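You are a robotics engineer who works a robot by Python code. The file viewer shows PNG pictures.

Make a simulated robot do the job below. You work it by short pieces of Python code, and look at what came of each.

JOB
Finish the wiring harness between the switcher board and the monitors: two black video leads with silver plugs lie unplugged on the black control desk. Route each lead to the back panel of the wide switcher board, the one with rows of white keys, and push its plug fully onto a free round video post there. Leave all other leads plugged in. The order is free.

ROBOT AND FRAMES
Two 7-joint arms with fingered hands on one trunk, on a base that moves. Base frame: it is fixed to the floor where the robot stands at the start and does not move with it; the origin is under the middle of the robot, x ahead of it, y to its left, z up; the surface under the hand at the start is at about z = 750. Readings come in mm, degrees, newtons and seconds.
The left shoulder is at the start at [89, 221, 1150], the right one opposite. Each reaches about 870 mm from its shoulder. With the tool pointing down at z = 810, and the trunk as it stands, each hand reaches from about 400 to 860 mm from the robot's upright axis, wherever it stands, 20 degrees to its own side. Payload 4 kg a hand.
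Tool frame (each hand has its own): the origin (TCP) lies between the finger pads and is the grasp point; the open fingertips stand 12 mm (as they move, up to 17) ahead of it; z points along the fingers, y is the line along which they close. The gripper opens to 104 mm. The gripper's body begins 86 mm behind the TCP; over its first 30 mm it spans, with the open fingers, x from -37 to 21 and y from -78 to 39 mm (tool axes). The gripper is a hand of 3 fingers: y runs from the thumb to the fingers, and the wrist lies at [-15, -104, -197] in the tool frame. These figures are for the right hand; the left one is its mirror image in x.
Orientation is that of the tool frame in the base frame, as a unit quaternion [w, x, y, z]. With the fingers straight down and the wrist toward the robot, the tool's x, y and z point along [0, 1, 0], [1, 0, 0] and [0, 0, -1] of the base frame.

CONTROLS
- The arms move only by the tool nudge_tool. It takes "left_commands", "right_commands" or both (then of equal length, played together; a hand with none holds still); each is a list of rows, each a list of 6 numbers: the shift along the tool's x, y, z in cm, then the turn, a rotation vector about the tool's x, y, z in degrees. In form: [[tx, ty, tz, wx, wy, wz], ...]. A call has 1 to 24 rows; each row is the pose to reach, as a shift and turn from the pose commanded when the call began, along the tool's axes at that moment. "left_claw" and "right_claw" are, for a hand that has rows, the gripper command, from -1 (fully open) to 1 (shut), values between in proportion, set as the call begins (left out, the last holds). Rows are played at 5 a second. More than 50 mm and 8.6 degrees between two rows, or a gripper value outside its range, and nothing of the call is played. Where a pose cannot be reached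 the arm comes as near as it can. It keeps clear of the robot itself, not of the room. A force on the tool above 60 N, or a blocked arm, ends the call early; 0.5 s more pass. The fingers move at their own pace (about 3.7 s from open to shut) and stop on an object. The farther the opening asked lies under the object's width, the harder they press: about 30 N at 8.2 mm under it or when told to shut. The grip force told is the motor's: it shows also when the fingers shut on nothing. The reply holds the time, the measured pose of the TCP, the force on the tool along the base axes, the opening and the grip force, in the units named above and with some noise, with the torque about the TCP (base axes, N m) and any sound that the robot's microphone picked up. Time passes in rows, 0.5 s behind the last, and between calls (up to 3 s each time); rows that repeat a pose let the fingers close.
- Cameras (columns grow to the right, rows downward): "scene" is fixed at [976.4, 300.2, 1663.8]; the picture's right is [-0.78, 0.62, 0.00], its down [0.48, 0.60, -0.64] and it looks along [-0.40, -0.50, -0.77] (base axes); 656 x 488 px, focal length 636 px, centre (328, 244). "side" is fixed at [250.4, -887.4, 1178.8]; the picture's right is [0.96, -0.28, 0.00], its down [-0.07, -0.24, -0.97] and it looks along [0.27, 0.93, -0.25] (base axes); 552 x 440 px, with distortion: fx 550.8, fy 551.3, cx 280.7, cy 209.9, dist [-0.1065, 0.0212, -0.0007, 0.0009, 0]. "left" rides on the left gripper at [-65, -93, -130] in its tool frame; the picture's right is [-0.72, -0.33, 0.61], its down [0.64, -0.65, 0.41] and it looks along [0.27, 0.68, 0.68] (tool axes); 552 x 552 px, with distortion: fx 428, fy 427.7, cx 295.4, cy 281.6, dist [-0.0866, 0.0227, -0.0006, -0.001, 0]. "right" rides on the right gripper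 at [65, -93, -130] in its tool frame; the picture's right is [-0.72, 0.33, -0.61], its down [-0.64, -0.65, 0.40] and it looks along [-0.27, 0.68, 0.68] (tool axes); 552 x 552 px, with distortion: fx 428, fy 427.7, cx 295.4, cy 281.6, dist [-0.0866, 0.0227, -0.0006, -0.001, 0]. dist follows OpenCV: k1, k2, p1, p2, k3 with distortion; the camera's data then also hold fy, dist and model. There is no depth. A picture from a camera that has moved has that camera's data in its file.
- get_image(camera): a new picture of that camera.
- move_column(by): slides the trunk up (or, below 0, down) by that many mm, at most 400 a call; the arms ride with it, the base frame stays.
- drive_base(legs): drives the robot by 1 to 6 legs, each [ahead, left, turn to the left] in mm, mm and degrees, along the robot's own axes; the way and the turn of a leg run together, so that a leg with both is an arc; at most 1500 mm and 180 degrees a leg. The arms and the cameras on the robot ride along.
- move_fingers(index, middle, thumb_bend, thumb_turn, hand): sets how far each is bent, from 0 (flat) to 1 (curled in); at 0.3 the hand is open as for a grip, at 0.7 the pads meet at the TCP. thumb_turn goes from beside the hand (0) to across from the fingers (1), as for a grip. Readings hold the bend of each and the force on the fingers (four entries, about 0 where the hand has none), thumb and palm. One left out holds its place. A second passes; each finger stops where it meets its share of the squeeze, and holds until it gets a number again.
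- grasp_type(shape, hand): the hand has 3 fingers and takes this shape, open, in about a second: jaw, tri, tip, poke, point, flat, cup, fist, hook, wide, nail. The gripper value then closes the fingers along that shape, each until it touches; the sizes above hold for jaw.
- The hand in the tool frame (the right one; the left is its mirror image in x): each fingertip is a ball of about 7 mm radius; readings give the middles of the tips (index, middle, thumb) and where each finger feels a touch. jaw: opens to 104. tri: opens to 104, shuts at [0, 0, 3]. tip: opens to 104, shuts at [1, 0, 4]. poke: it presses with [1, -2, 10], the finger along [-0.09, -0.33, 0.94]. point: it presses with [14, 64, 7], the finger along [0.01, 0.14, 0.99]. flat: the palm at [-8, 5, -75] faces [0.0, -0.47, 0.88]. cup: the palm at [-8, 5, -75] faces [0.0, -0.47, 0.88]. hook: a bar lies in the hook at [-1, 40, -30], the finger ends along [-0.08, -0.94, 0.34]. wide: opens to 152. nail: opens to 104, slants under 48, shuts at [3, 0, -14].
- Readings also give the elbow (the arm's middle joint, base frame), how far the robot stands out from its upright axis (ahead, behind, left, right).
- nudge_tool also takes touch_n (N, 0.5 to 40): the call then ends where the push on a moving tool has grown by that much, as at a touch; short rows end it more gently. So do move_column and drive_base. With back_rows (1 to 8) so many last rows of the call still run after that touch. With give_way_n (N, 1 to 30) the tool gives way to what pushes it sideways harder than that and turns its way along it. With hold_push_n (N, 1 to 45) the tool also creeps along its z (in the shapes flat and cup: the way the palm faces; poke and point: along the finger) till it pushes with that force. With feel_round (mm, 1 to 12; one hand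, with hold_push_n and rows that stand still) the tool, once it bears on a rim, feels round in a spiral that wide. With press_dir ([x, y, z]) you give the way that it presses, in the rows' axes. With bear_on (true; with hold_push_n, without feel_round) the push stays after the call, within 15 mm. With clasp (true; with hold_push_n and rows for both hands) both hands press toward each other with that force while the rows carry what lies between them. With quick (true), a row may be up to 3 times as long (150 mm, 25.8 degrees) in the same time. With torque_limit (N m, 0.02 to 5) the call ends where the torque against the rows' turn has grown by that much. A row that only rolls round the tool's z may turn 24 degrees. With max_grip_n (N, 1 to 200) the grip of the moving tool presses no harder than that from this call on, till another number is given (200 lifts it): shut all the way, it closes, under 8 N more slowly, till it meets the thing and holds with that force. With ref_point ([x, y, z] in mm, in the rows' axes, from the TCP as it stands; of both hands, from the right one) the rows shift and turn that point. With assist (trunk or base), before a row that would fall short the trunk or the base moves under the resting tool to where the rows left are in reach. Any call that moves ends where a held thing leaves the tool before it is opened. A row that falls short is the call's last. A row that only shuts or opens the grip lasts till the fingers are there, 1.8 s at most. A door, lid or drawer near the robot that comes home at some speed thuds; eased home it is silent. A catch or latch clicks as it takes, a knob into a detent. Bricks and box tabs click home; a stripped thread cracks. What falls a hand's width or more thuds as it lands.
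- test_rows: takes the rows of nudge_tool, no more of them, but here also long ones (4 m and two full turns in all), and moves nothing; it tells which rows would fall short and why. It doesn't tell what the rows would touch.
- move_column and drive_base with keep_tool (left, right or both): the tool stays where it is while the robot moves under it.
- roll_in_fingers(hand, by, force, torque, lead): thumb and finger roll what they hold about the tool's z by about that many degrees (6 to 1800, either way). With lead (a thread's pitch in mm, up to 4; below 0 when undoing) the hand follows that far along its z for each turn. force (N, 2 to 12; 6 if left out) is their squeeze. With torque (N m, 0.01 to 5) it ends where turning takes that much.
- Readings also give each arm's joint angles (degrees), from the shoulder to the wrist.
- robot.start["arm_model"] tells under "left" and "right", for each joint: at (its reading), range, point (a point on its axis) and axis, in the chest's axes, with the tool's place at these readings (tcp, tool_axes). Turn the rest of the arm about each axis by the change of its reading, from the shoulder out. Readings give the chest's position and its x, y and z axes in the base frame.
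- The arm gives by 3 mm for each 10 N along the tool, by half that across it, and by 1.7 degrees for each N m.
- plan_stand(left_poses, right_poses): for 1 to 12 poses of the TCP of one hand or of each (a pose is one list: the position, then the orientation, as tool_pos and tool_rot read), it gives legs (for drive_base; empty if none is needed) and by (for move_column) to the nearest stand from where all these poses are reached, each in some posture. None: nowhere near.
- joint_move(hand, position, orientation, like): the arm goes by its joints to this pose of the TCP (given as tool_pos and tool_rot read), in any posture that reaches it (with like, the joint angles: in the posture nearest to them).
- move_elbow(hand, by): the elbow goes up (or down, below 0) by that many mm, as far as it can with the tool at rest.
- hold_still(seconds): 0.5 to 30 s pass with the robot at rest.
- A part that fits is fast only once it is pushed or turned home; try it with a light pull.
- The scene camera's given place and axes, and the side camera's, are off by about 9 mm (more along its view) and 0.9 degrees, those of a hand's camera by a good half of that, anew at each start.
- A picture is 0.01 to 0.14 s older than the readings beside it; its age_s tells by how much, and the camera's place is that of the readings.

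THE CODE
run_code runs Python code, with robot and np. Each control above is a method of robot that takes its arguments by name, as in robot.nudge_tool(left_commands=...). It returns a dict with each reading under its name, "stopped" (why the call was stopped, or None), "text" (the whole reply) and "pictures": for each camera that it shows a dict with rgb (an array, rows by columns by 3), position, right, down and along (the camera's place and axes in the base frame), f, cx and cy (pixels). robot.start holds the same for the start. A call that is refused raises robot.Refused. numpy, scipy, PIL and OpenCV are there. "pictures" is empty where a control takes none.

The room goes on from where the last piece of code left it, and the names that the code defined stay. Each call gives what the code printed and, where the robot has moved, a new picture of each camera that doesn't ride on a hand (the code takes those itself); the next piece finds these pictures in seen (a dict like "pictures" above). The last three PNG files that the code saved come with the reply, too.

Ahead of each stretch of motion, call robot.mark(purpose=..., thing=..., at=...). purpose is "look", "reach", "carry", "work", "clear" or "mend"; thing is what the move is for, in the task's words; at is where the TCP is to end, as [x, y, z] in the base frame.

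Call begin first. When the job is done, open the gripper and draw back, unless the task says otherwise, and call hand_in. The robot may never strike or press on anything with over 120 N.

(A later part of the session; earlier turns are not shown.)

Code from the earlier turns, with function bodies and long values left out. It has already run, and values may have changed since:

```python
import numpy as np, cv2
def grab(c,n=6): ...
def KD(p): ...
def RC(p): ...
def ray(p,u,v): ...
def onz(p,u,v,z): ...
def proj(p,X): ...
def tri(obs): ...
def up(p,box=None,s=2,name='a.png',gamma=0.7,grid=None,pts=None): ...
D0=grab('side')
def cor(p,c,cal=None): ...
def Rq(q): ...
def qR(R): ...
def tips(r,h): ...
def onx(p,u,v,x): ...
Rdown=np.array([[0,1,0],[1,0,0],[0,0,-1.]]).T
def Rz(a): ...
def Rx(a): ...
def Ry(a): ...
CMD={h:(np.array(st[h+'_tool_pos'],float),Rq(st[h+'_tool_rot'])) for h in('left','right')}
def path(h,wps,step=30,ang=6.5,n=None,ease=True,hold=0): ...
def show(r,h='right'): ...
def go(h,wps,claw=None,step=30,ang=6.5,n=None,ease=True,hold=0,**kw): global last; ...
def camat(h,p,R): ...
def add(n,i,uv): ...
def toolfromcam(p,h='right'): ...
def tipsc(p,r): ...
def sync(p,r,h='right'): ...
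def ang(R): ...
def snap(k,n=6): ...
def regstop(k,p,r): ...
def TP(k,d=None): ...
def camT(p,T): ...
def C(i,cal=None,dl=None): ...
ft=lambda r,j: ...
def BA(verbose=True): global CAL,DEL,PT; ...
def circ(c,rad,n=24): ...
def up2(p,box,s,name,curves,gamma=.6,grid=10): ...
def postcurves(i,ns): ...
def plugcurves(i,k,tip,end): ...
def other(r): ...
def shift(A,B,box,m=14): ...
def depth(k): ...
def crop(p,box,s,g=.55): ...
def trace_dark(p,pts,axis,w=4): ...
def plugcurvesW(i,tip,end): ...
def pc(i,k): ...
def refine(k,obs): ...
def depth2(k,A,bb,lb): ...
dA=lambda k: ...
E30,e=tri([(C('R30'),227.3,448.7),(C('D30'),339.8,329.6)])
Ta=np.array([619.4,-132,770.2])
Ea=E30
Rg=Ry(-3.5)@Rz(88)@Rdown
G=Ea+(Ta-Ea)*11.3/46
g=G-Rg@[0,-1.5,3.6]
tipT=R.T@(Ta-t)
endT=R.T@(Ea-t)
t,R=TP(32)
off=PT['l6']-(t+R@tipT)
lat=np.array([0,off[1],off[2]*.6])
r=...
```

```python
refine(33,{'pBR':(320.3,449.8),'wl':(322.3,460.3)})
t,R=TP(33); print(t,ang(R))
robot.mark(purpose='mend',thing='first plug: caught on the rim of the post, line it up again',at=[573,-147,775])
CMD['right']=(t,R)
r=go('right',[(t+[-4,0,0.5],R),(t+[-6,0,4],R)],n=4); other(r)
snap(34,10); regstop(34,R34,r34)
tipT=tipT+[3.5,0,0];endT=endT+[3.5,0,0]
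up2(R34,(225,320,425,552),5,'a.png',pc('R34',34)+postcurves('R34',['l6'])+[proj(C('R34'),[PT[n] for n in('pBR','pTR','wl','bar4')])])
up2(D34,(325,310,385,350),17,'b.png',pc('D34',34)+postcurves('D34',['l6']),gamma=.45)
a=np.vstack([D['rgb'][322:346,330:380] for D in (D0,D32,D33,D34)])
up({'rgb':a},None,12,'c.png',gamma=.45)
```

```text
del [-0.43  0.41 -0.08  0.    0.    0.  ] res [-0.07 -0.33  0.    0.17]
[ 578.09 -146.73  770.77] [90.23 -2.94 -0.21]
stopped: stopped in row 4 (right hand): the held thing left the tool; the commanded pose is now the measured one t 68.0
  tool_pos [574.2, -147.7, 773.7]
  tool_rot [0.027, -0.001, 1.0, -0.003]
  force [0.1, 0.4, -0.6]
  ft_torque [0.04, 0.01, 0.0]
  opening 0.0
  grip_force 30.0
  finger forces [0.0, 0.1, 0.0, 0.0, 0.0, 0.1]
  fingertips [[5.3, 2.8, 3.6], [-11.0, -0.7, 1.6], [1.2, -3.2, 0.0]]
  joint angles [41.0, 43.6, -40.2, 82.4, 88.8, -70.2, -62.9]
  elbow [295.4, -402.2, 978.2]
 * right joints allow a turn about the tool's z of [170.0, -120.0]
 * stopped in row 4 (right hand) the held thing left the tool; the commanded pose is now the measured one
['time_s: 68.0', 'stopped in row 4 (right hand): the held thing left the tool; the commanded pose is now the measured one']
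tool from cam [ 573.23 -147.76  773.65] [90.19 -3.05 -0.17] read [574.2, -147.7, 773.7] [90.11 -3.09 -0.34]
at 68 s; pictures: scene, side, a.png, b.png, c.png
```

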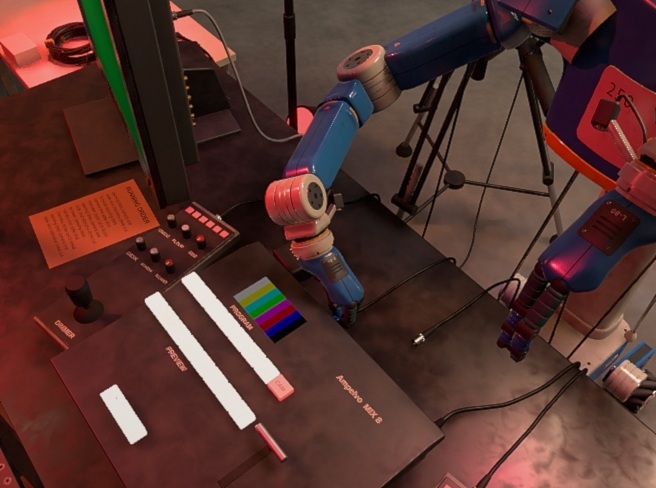

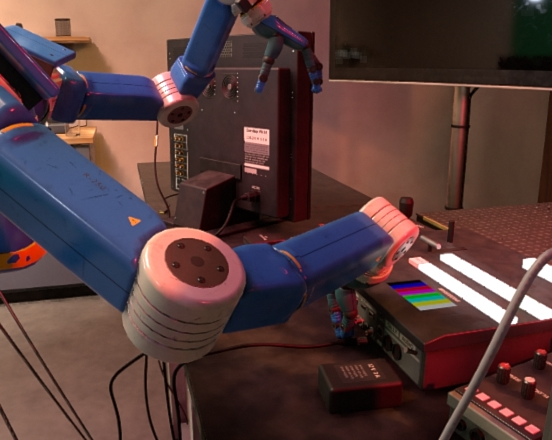

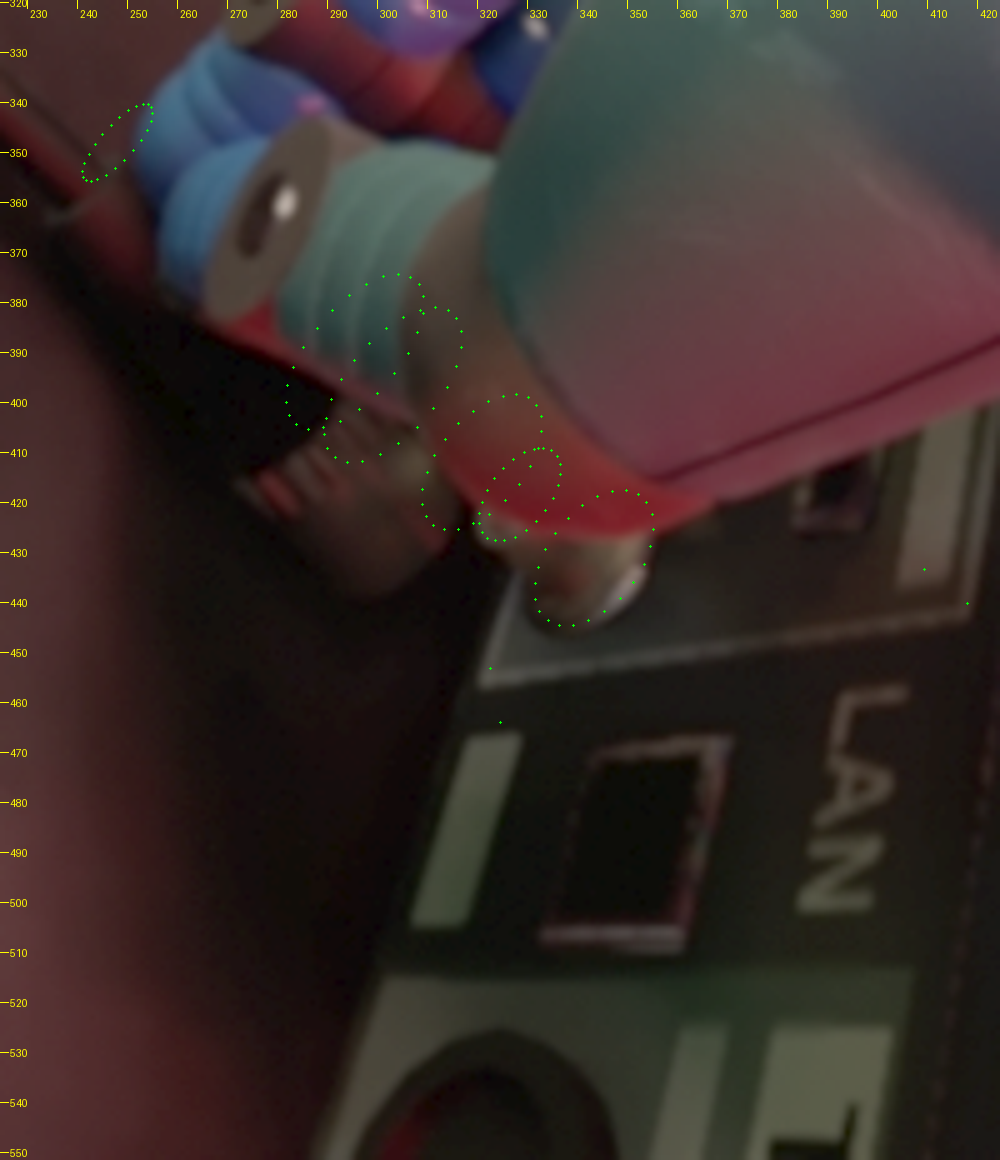

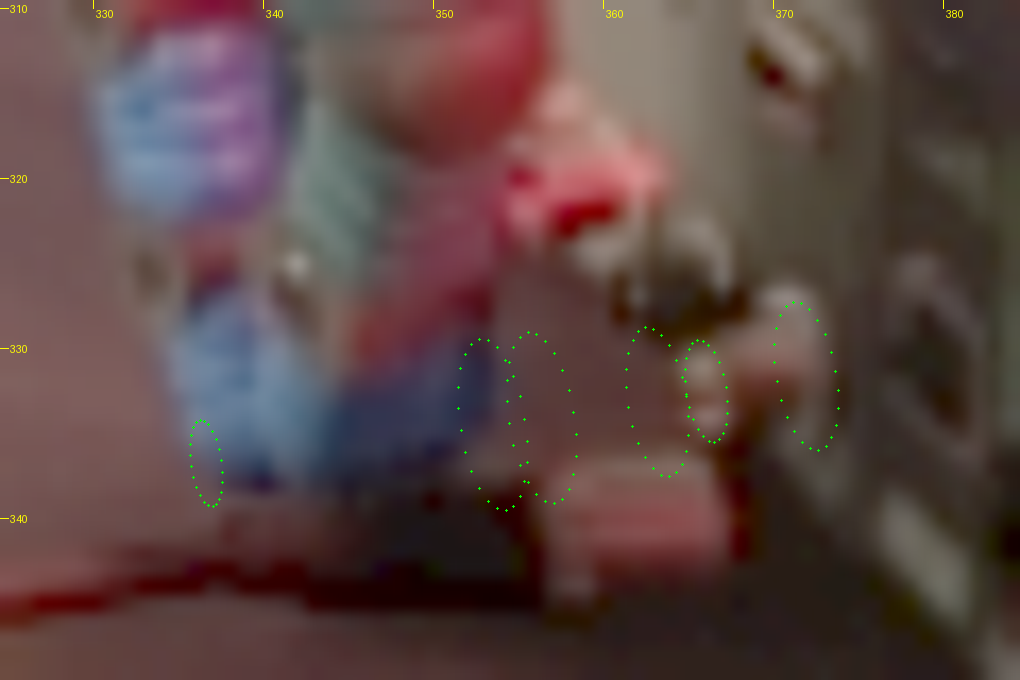

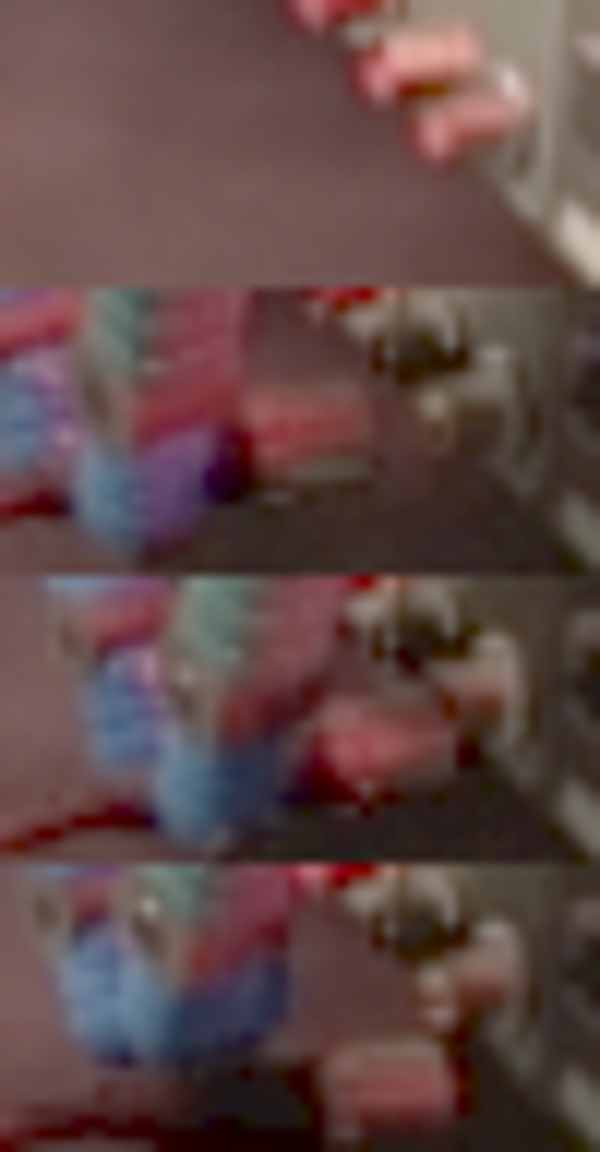

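```python
refine(34,{'pBR':(321,456),'wl':(323.3,466.7),'pTR':(417.5,442),'bar4':(408.8,436.3)})
Ea,e=tri([(C('R34'),239.5,358),(C('D34'),337.3,342)]);print(Ea,e,onz(C('R34'),239.5,358,757.5))
Ta,e=tri([(C('R34'),305,427.5),(C('D34'),366.3,340.2)]);print(Ta,e,onz(C('R34'),305,427.5,757.3))
Ea=onz(C('R34'),239.5,358,757.5);Ta=onz(C('R34'),305,427.5,757.3);print(np.linalg.norm(Ta-Ea),np.degrees(np.arctan2(*(Ta-Ea)[[1,0]])))
up2(R34,(215,330,345,460),8,'a.png',plugcurvesW('R34',Ta,Ea),gamma=.45)
up2(D34,(325,320,385,355),17,'b.png',plugcurvesW('D34',Ta,Ea),gamma=.45)
up2(S34,(315,290,365,335),20,'c.png',plugcurvesW('S34',Ta,Ea))
```

```text
del [ 0.13  1.21  0.08  0.03 -0.    0.02] res [ 0.5  -0.58  0.29 -0.3  -0.34  0.95 -0.2  -0.41]
[ 562.48 -149.03  759.67] [0.5, 0.5] [ 563.95 -147.69  757.5 ]
[ 610.28 -153.15  757.08] [0.5, 0.5] [ 609.52 -153.41  757.3 ]
45.928744812107475 -7.157625558854862
at 68 s; pictures: a.png, b.png, c.png
```

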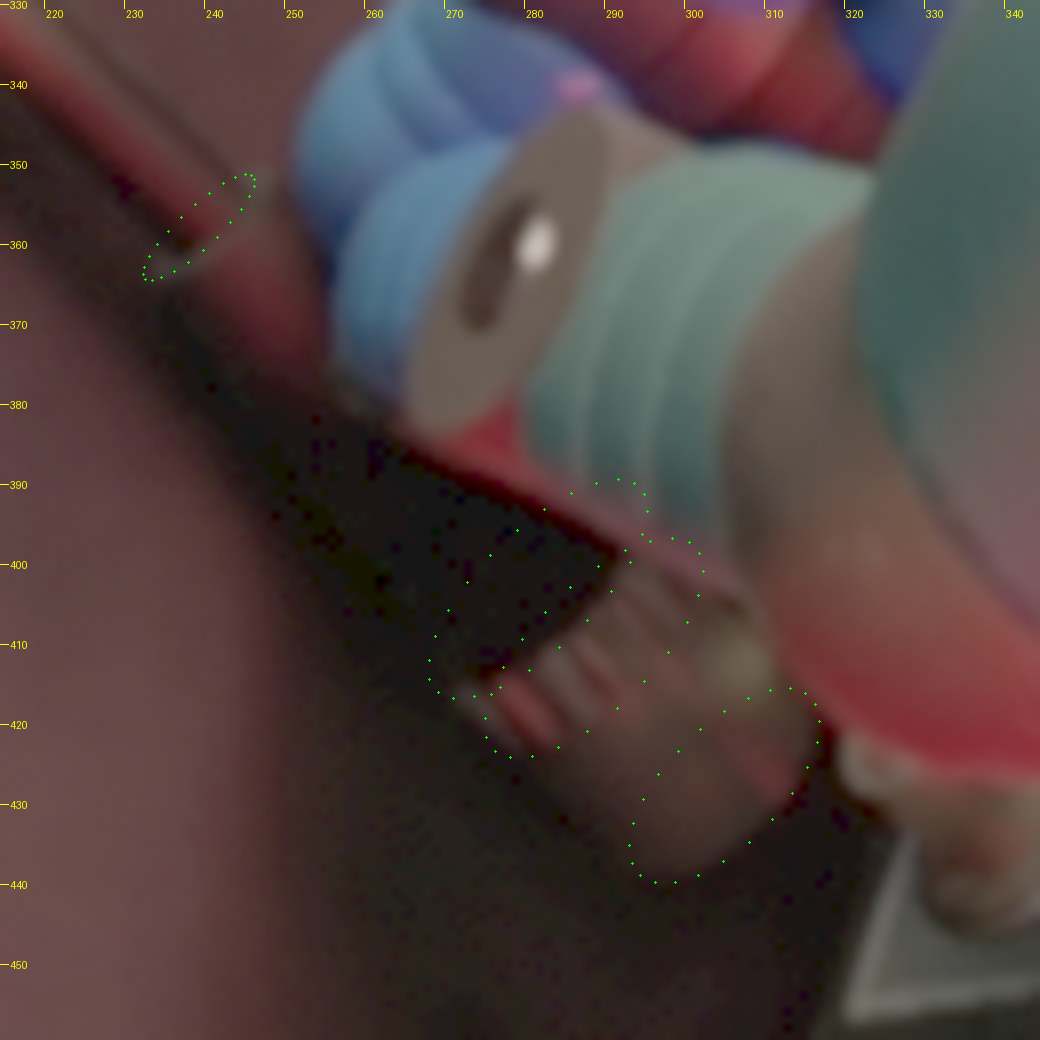

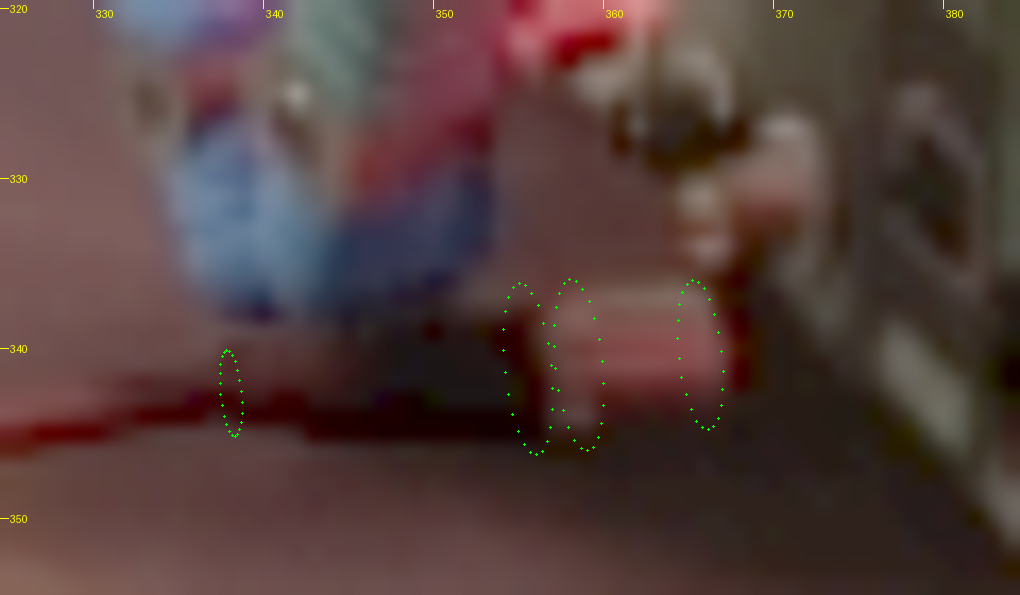

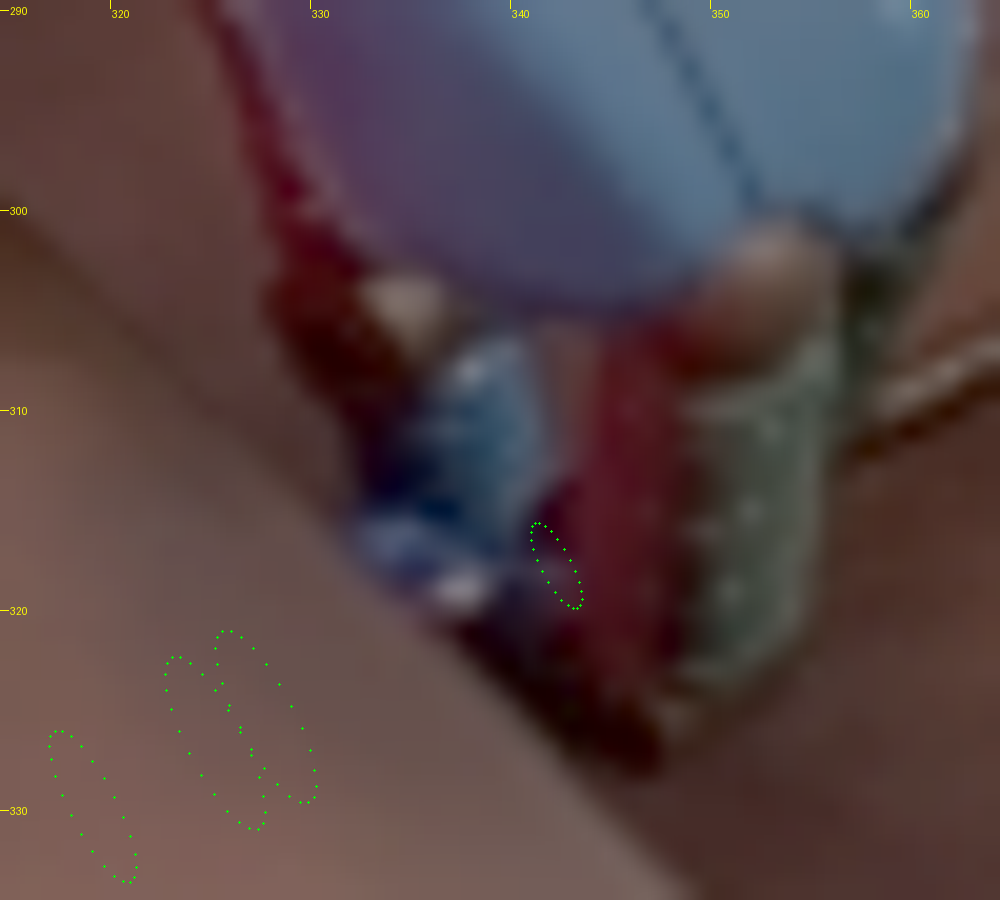

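```python
robot.mark(purpose='mend',thing='first plug: slipped onto the desk, pick it up again',at=[575,-148,762])
Ta=np.array([610,-153.3,757.2]);Ea=np.array([563.5,-148.3,758.5])
CMD['right']=TP(34); Rg=Rz(84)@Rdown
r=go('right',[((575.3,-148.3,774),Rg)],n=4,claw=0.35); other(r)
r=go('right',[((575.3,-148.3,760.3),Rg)],n=4,touch_n=3); other(r)
snap(35); regstop(35,R35,r35)
t,R=TP(35); print(R.T@(Ea-t),R.T@(Ta-t))
up2(R35,(200,290,420,552),4.3,'a.png',plugcurvesW('R35',Ta,Ea)+[proj(C('R35'),[PT[n] for n in('pBR','pTR','wl','bar4')])],gamma=.5)
```

```text
stopped: None t 69.3
  tool_pos [575.9, -147.6, 774.3]
  tool_rot [0.001, 0.052, 0.999, -0.001]
  force [0.0, -0.6, 0.6]
  ft_torque [0.02, 0.04, -0.01]
  opening 34.9
  grip_force 0.0
  finger forces [0.1, 0.0, 0.0, 0.1, 0.0, 0.1]
  fingertips [[6.1, 23.8, 4.6], [-10.5, 24.3, 4.2], [-1.1, -25.6, 2.4]]
  joint angles [40.8, 43.5, -39.8, 82.0, 88.2, -69.3, -56.6]
  elbow [294.1, -405.2, 981.8]
 * right joints allow a turn about the tool's z of [170.0, -120.0]
['time_s: 69.3']
stopped: None t 70.4
  tool_pos [575.5, -148.1, 761.7]
  tool_rot [0.001, 0.051, 0.999, 0.0]
  force [0.1, -0.7, 1.7]
  ft_torque [0.01, -0.01, -0.01]
  opening 35.6
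  grip_force 0.1
  finger forces [0.7, 0.0, 0.0, 0.0, 0.3, 0.0]
  fingertips [[6.1, 23.8, 4.6], [-10.5, 24.3, 4.2], [-0.1, -24.9, 3.3]]
  joint angles [40.1, 42.8, -40.1, 80.7, 87.8, -68.5, -57.9]
  elbow [293.4, -400.6, 977.0]
 * right_touch [[9.7, 25.3, 11.3], None, None]
 * right joints allow a turn about the tool's z of [150.0, -120.0]
['time_s: 70.4']
tool from cam [ 574.48 -148.97  760.93] [84.14 -0.1   0.07] read [575.5, -148.1, 761.7] [84.16 -0.11 -0.01]
[11.46 -0.94  2.79] [-35.31  -1.17   4.18]
at 70 s; pictures: scene, side, a.png
```

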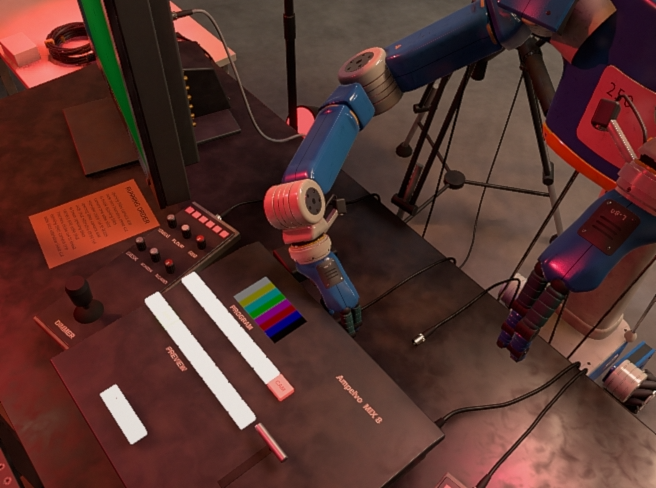

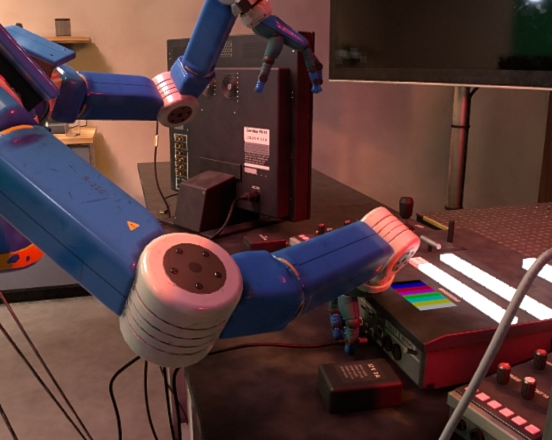

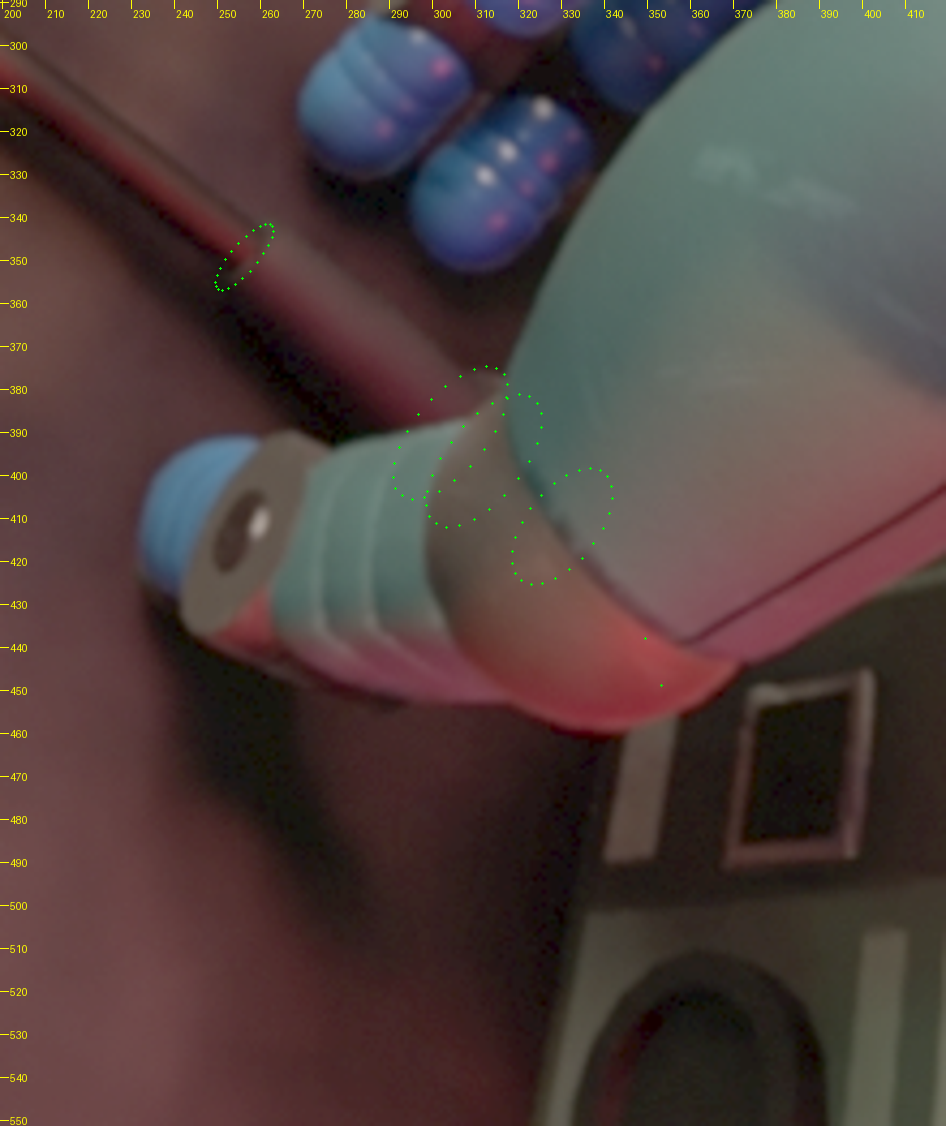

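```python
t,R=CMD['right']
r=go('right',[(t+[0.3,0,0.3],R)],n=1,claw=1,hold=1); other(r)
if r['right_grip_force']>20 and min(r['right_finger forces'][:2])>4:
    tipT=np.array([-35,-2.4,4.8]);endT=np.array([11.3,-2.4,3.6])
    Ri=Ry(-1.2)@Rz(90)@Rdown
    goal=np.array([582,PT['l6'][1],PT['l6'][2]])-Ri@tipT
    robot.mark(purpose='carry',thing='first black video lead plug',at=[float(v) for v in goal])
    r=go('right',[(t+[-8,0,1.8],R),(goal,Ri)],step=7); other(r)
    snap(36,10); regstop(36,R36,r36)
    up2(R36,(225,320,445,552),5,'a.png',pc('R36',36)+postcurves('R36',['l6'])+[proj(C('R36'),[PT[n] for n in('pBR','pTR','wl','bar4')])],gamma=.5)
    up2(D36,(320,310,385,350),17,'b.png',pc('D36',36)+postcurves('D36',['l6']),gamma=.5)
    up2(S36,(315,290,365,335),20,'c.png',pc('S36',36))
```

```text
stopped: None t 72.7
  tool_pos [575.6, -148.3, 761.6]
  tool_rot [0.002, 0.052, 0.999, -0.001]
  force [0.2, 0.0, 0.5]
  ft_torque [0.01, -0.04, -0.01]
  opening 2.0
  grip_force 29.8
  finger forces [17.3, 11.2, 0.1, 0.0, 29.2, 0.1]
  fingertips [[7.1, 5.5, 3.7], [-14.1, 6.0, 2.7], [0.5, -11.7, 2.5]]
  joint angles [40.1, 42.8, -40.1, 80.7, 87.8, -68.5, -57.9]
  elbow [293.4, -400.6, 977.0]
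 * right_touch [[6.5, 3.2, 4.7], [-13.8, 1.4, 4.2], [1.1, -7.6, 2.7]]
 * right joints allow a turn about the tool's z of [150.0, -120.0]
['time_s: 72.7']
stopped: stopped in row 6 (right hand): the held thing left the tool; the commanded pose is now the measured one t 74.3
  tool_pos [546.6, -148.2, 775.1]
  tool_rot [0.008, 0.002, 1.0, -0.001]
  force [0.3, -0.7, -0.1]
  ft_torque [0.01, -0.04, 0.01]
  opening 0.0
  grip_force 29.6
  finger forces [0.0, 0.0, 0.0, 0.0, 0.0, 0.1]
  fingertips [[7.6, 4.1, 4.2], [-9.4, -3.0, 1.0], [1.6, -1.9, 0.7]]
  joint angles [37.9, 45.9, -39.5, 88.1, 89.1, -70.7, -59.5]
  elbow [279.9, -420.4, 976.5]
 * right joints allow a turn about the tool's z of [160.0, -130.0]
 * stopped in row 6 (right hand) the held thing left the tool; the commanded pose is now the measured one
['time_s: 74.3', 'stopped in row 6 (right hand): the held thing left the tool; the commanded pose is now the measured one']
tool from cam [ 545.94 -149.96  773.98] [89.85 -1.02  0.  ] read [546.6, -148.2, 775.1] [89.77 -0.92 -0.12]
at 74 s; pictures: scene, side, a.png, b.png, c.png
```

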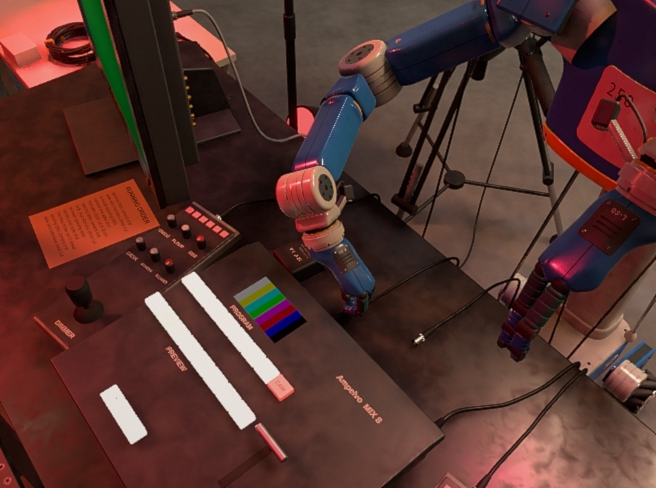

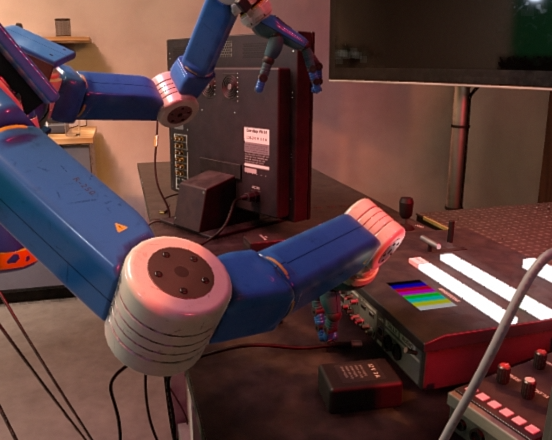

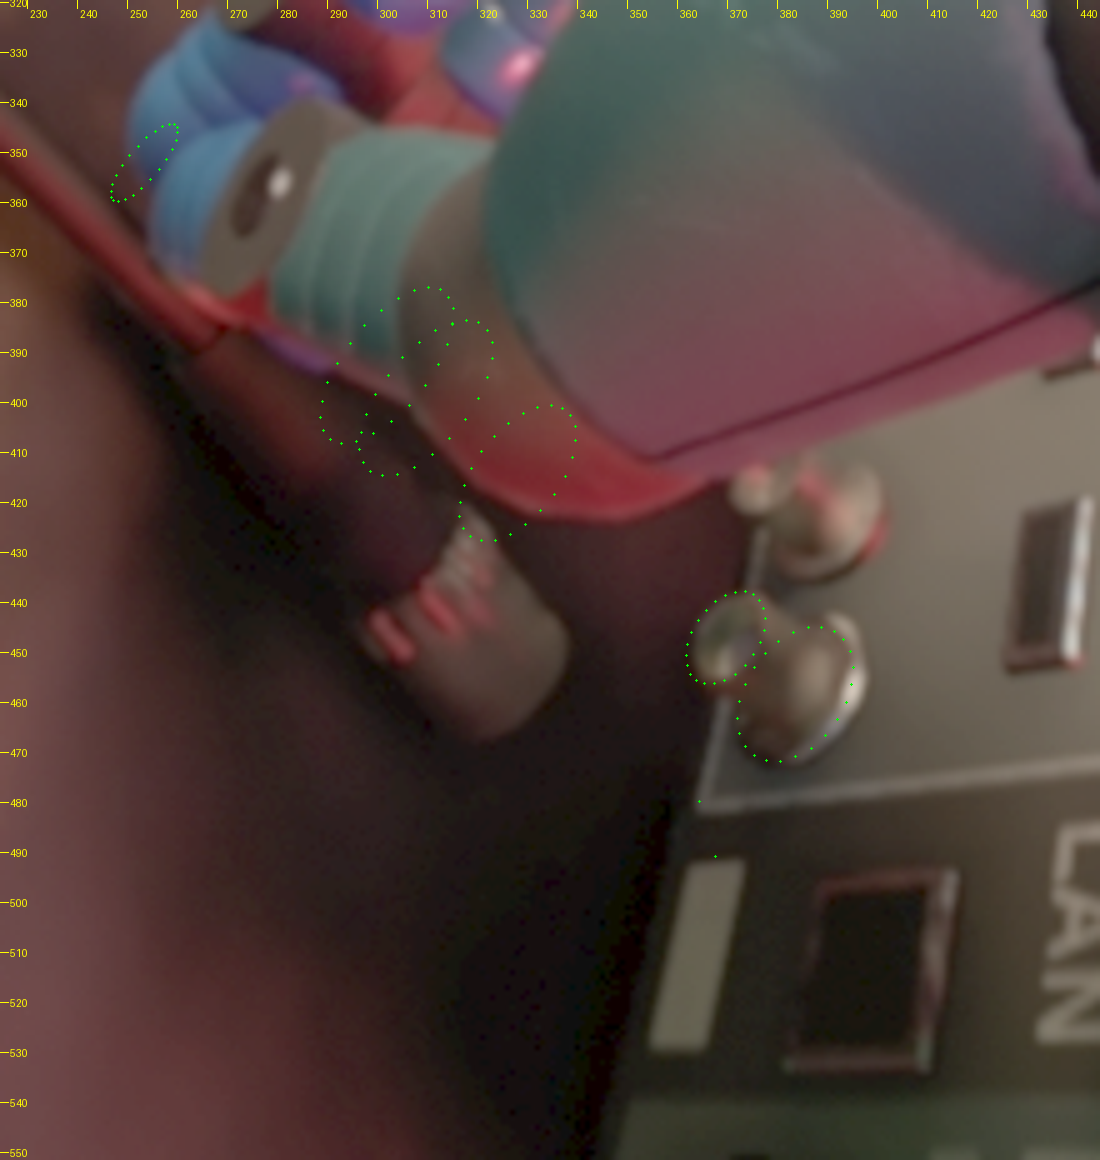

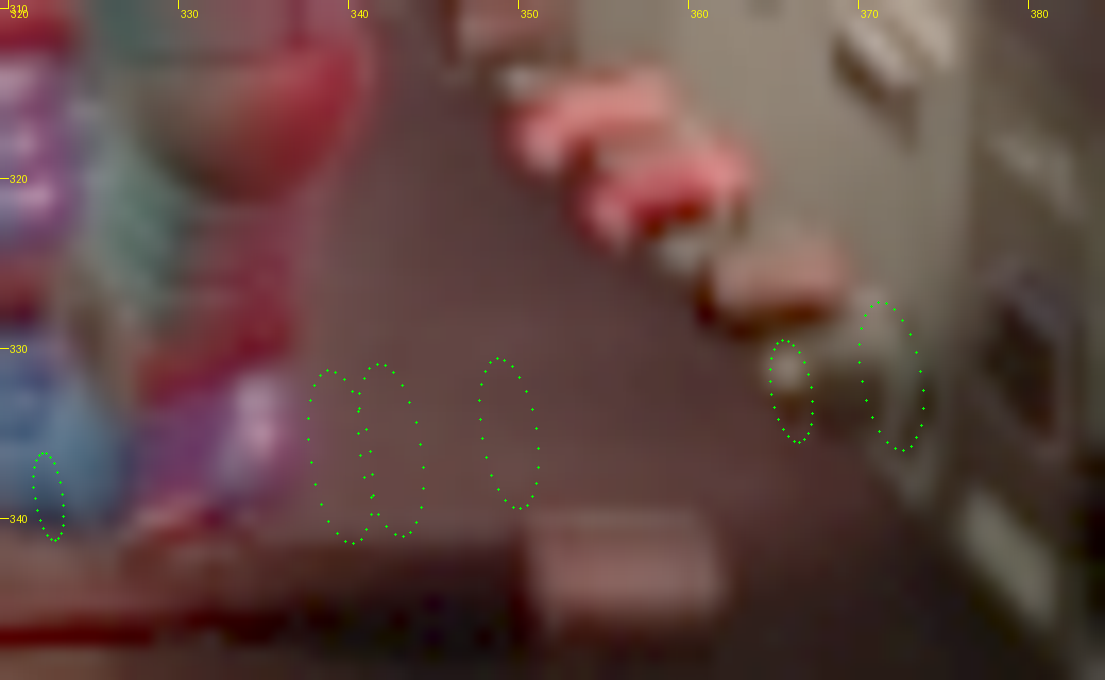

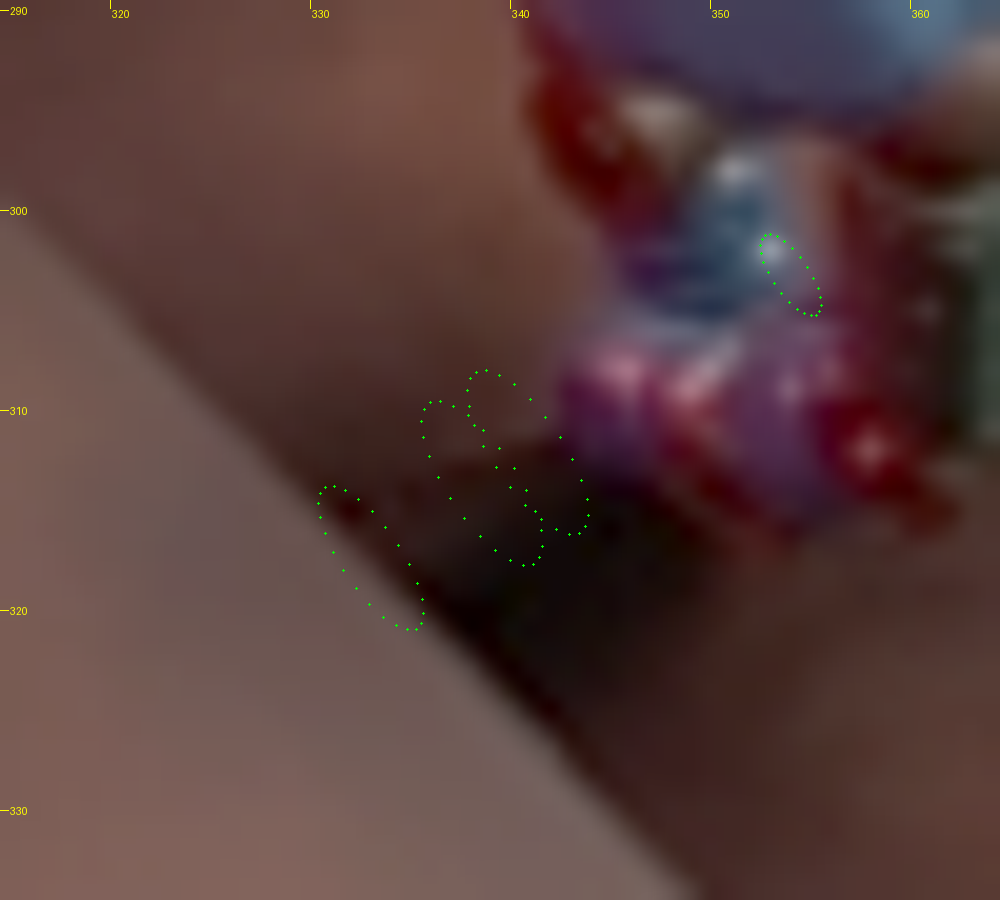

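```python
refine(36,{'pBR':(364.7,481.5),'wl':(368,492),'l6':(369.5,447.7)})
print(tri([(C('R36'),265,387.5),(C('D36'),331,344.5)]),tri([(C('R36'),327.5,455.5),(C('D36'),360.5,343.3)]))
Ea=onz(C('R36'),265,387.5,758);Ta=onz(C('R36'),327.5,455.5,757.3);print(Ea,Ta,np.linalg.norm(Ta-Ea),np.degrees(np.arctan2(*(Ta-Ea)[[1,0]])))
up2(R36,(230,350,360,480),8,'a.png',plugcurvesW('R36',Ta,Ea),gamma=.45)
up2(D36,(315,320,385,355),15,'b.png',plugcurvesW('D36',Ta,Ea),gamma=.45)
up(R36,(355,400,415,490),12,'c.png',gamma=.5,grid=5)
```

```text
del [-0.21  0.49 -0.07  0.01  0.01  0.01] res [-0.05 -0.52 -0.22 -0.07  0.25  0.44]
(array([ 550.4 , -154.4 ,  760.32]), [1.4, 1.4]) (array([ 597.08, -160.92,  757.98]), [0.1, 0.1])
[ 553.07 -152.9   758.  ] [ 597.8  -160.49  757.3 ] 45.3762215418502 -9.620909412068668
at 74 s; pictures: a.png, b.png, c.png
```

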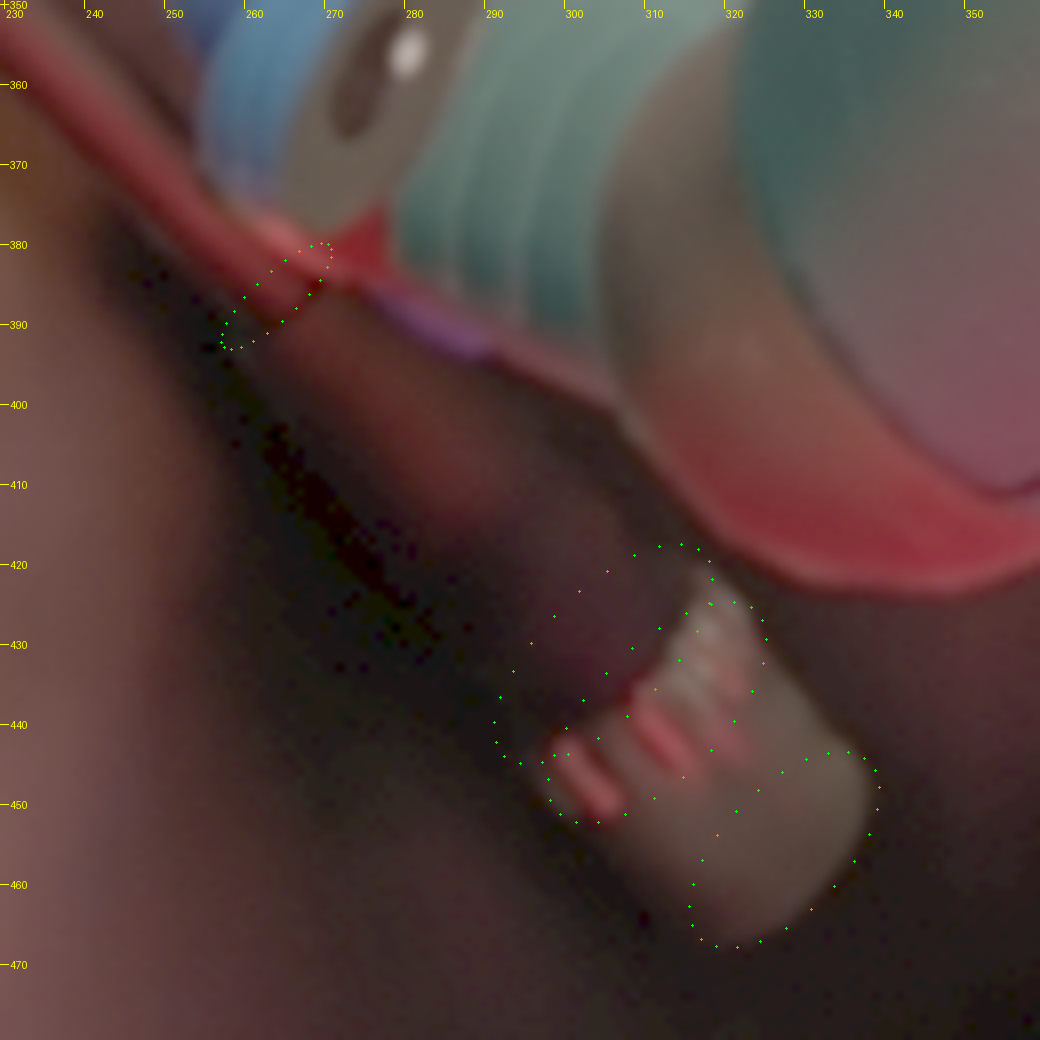

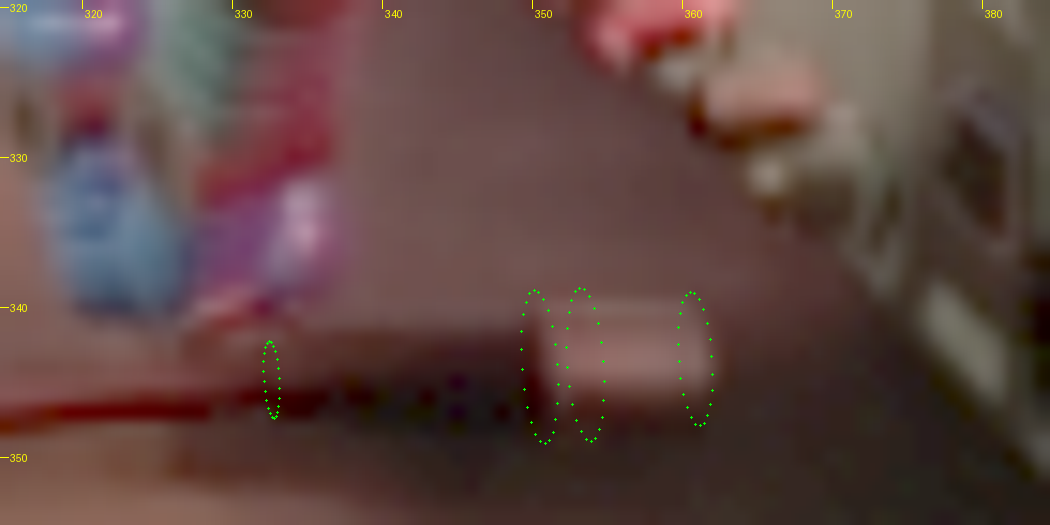

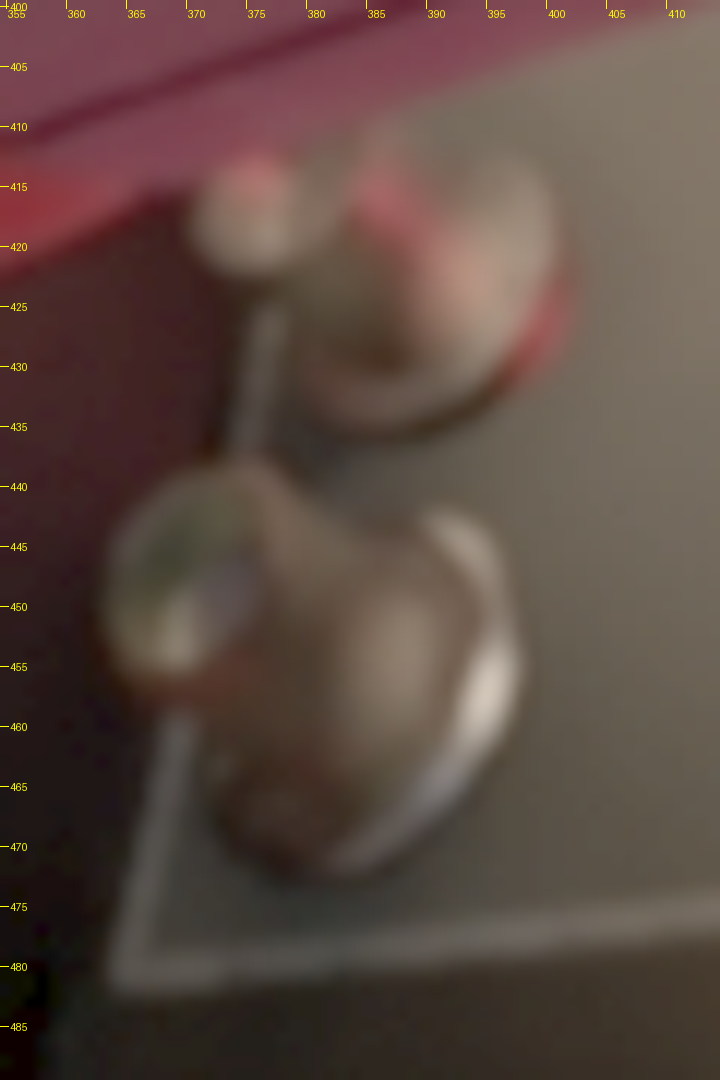

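```python
Ta=np.array([597.6,-160.6,757.3]);Ea=np.array([552.2,-153.3,758.3])
CMD['right']=TP(36); Rg=Rz(-9.2)@Rx(3)@Rz(90)@Rdown
G=Ea+(Ta-Ea)*11.3/46; g=G-Rg@[0,-1.5,3.5]; print(g)
robot.mark(purpose='mend',thing='first plug: slipped onto the desk, pick it up again',at=[float(v) for v in g])
r=go('right',[((g[0],g[1],776),Rg)],n=4,claw=0.5); other(r)
r=go('right',[((g[0],g[1],759.3),Rg)],n=5,touch_n=7); other(r)
snap(37); regstop(37,R37,r37)
t,R=TP(37); print(R.T@(Ea-t),R.T@(Ta-t))
up2(R37,(200,290,420,552),4.3,'a.png',plugcurvesW('R37',Ta,Ea)+[proj(C('R37'),[PT[n] for n in('pBR','pTR','wl','bar4')])],gamma=.5)
```

```text
[ 563.56 -153.8   761.63]
stopped: None t 75.6
  tool_pos [563.4, -154.8, 776.3]
  tool_rot [0.001, 0.08, 0.996, 0.027]
  force [0.0, 0.5, -0.5]
  ft_torque [-0.02, -0.05, 0.02]
  opening 28.5
  grip_force 0.1
  finger forces [0.1, 0.0, 0.0, 0.1, 0.0, 0.0]
  fingertips [[5.2, 21.1, 3.8], [-12.2, 20.5, 3.8], [-0.3, -21.9, 1.9]]
  joint angles [36.5, 45.8, -37.0, 86.5, 89.1, -66.7, -54.5]
  elbow [275.0, -421.7, 972.5]
 * right joints allow a turn about the tool's z of [140.0, -130.0]
['time_s: 75.6']
stopped: stopped in row 5 (right hand): the force on the tool changed by as much as was asked; the commanded pose now lies on the row's line, as far along as the tool got t 77.4
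  tool_pos [563.2, -155.4, 763.5]
  tool_rot [0.002, 0.08, 0.996, 0.025]
  force [-0.8, -0.7, 1.2]
  ft_torque [-0.04, 0.0, -0.02]
  opening 24.5
  grip_force 0.1
  finger forces [0.0, 0.0, 0.1, 0.0, 1.3, 0.0]
  fingertips [[5.4, 20.6, 4.8], [-12.2, 20.5, 3.8], [-1.0, -20.9, 2.7]]
  joint angles [35.8, 45.0, -37.4, 85.1, 88.6, -66.0, -55.9]
  elbow [271.9, -416.3, 967.0]
 * right_touch [None, None, [4.1, -24.0, 12.2]]
 * right joints allow a turn about the tool's z of [160.0, -130.0]
 * stopped in row 5 (right hand) the force on the tool changed by as much as was asked; the commanded pose now lies on the row's line, as far along as the tool got
['time_s: 77.4', "stopped in row 5 (right hand): the force on the tool changed by as much as was asked; the commanded pose now lies on the row's line, as far along as the tool got"]
tool from cam [ 561.71 -156.67  763.41] [80.85 -0.42  2.99] read [563.2, -155.4, 763.5] [80.83 -0.46  2.84]
[10.55  0.8   5.21] [-35.43   0.78   6.18]
at 77 s; pictures: scene, side, a.png
```

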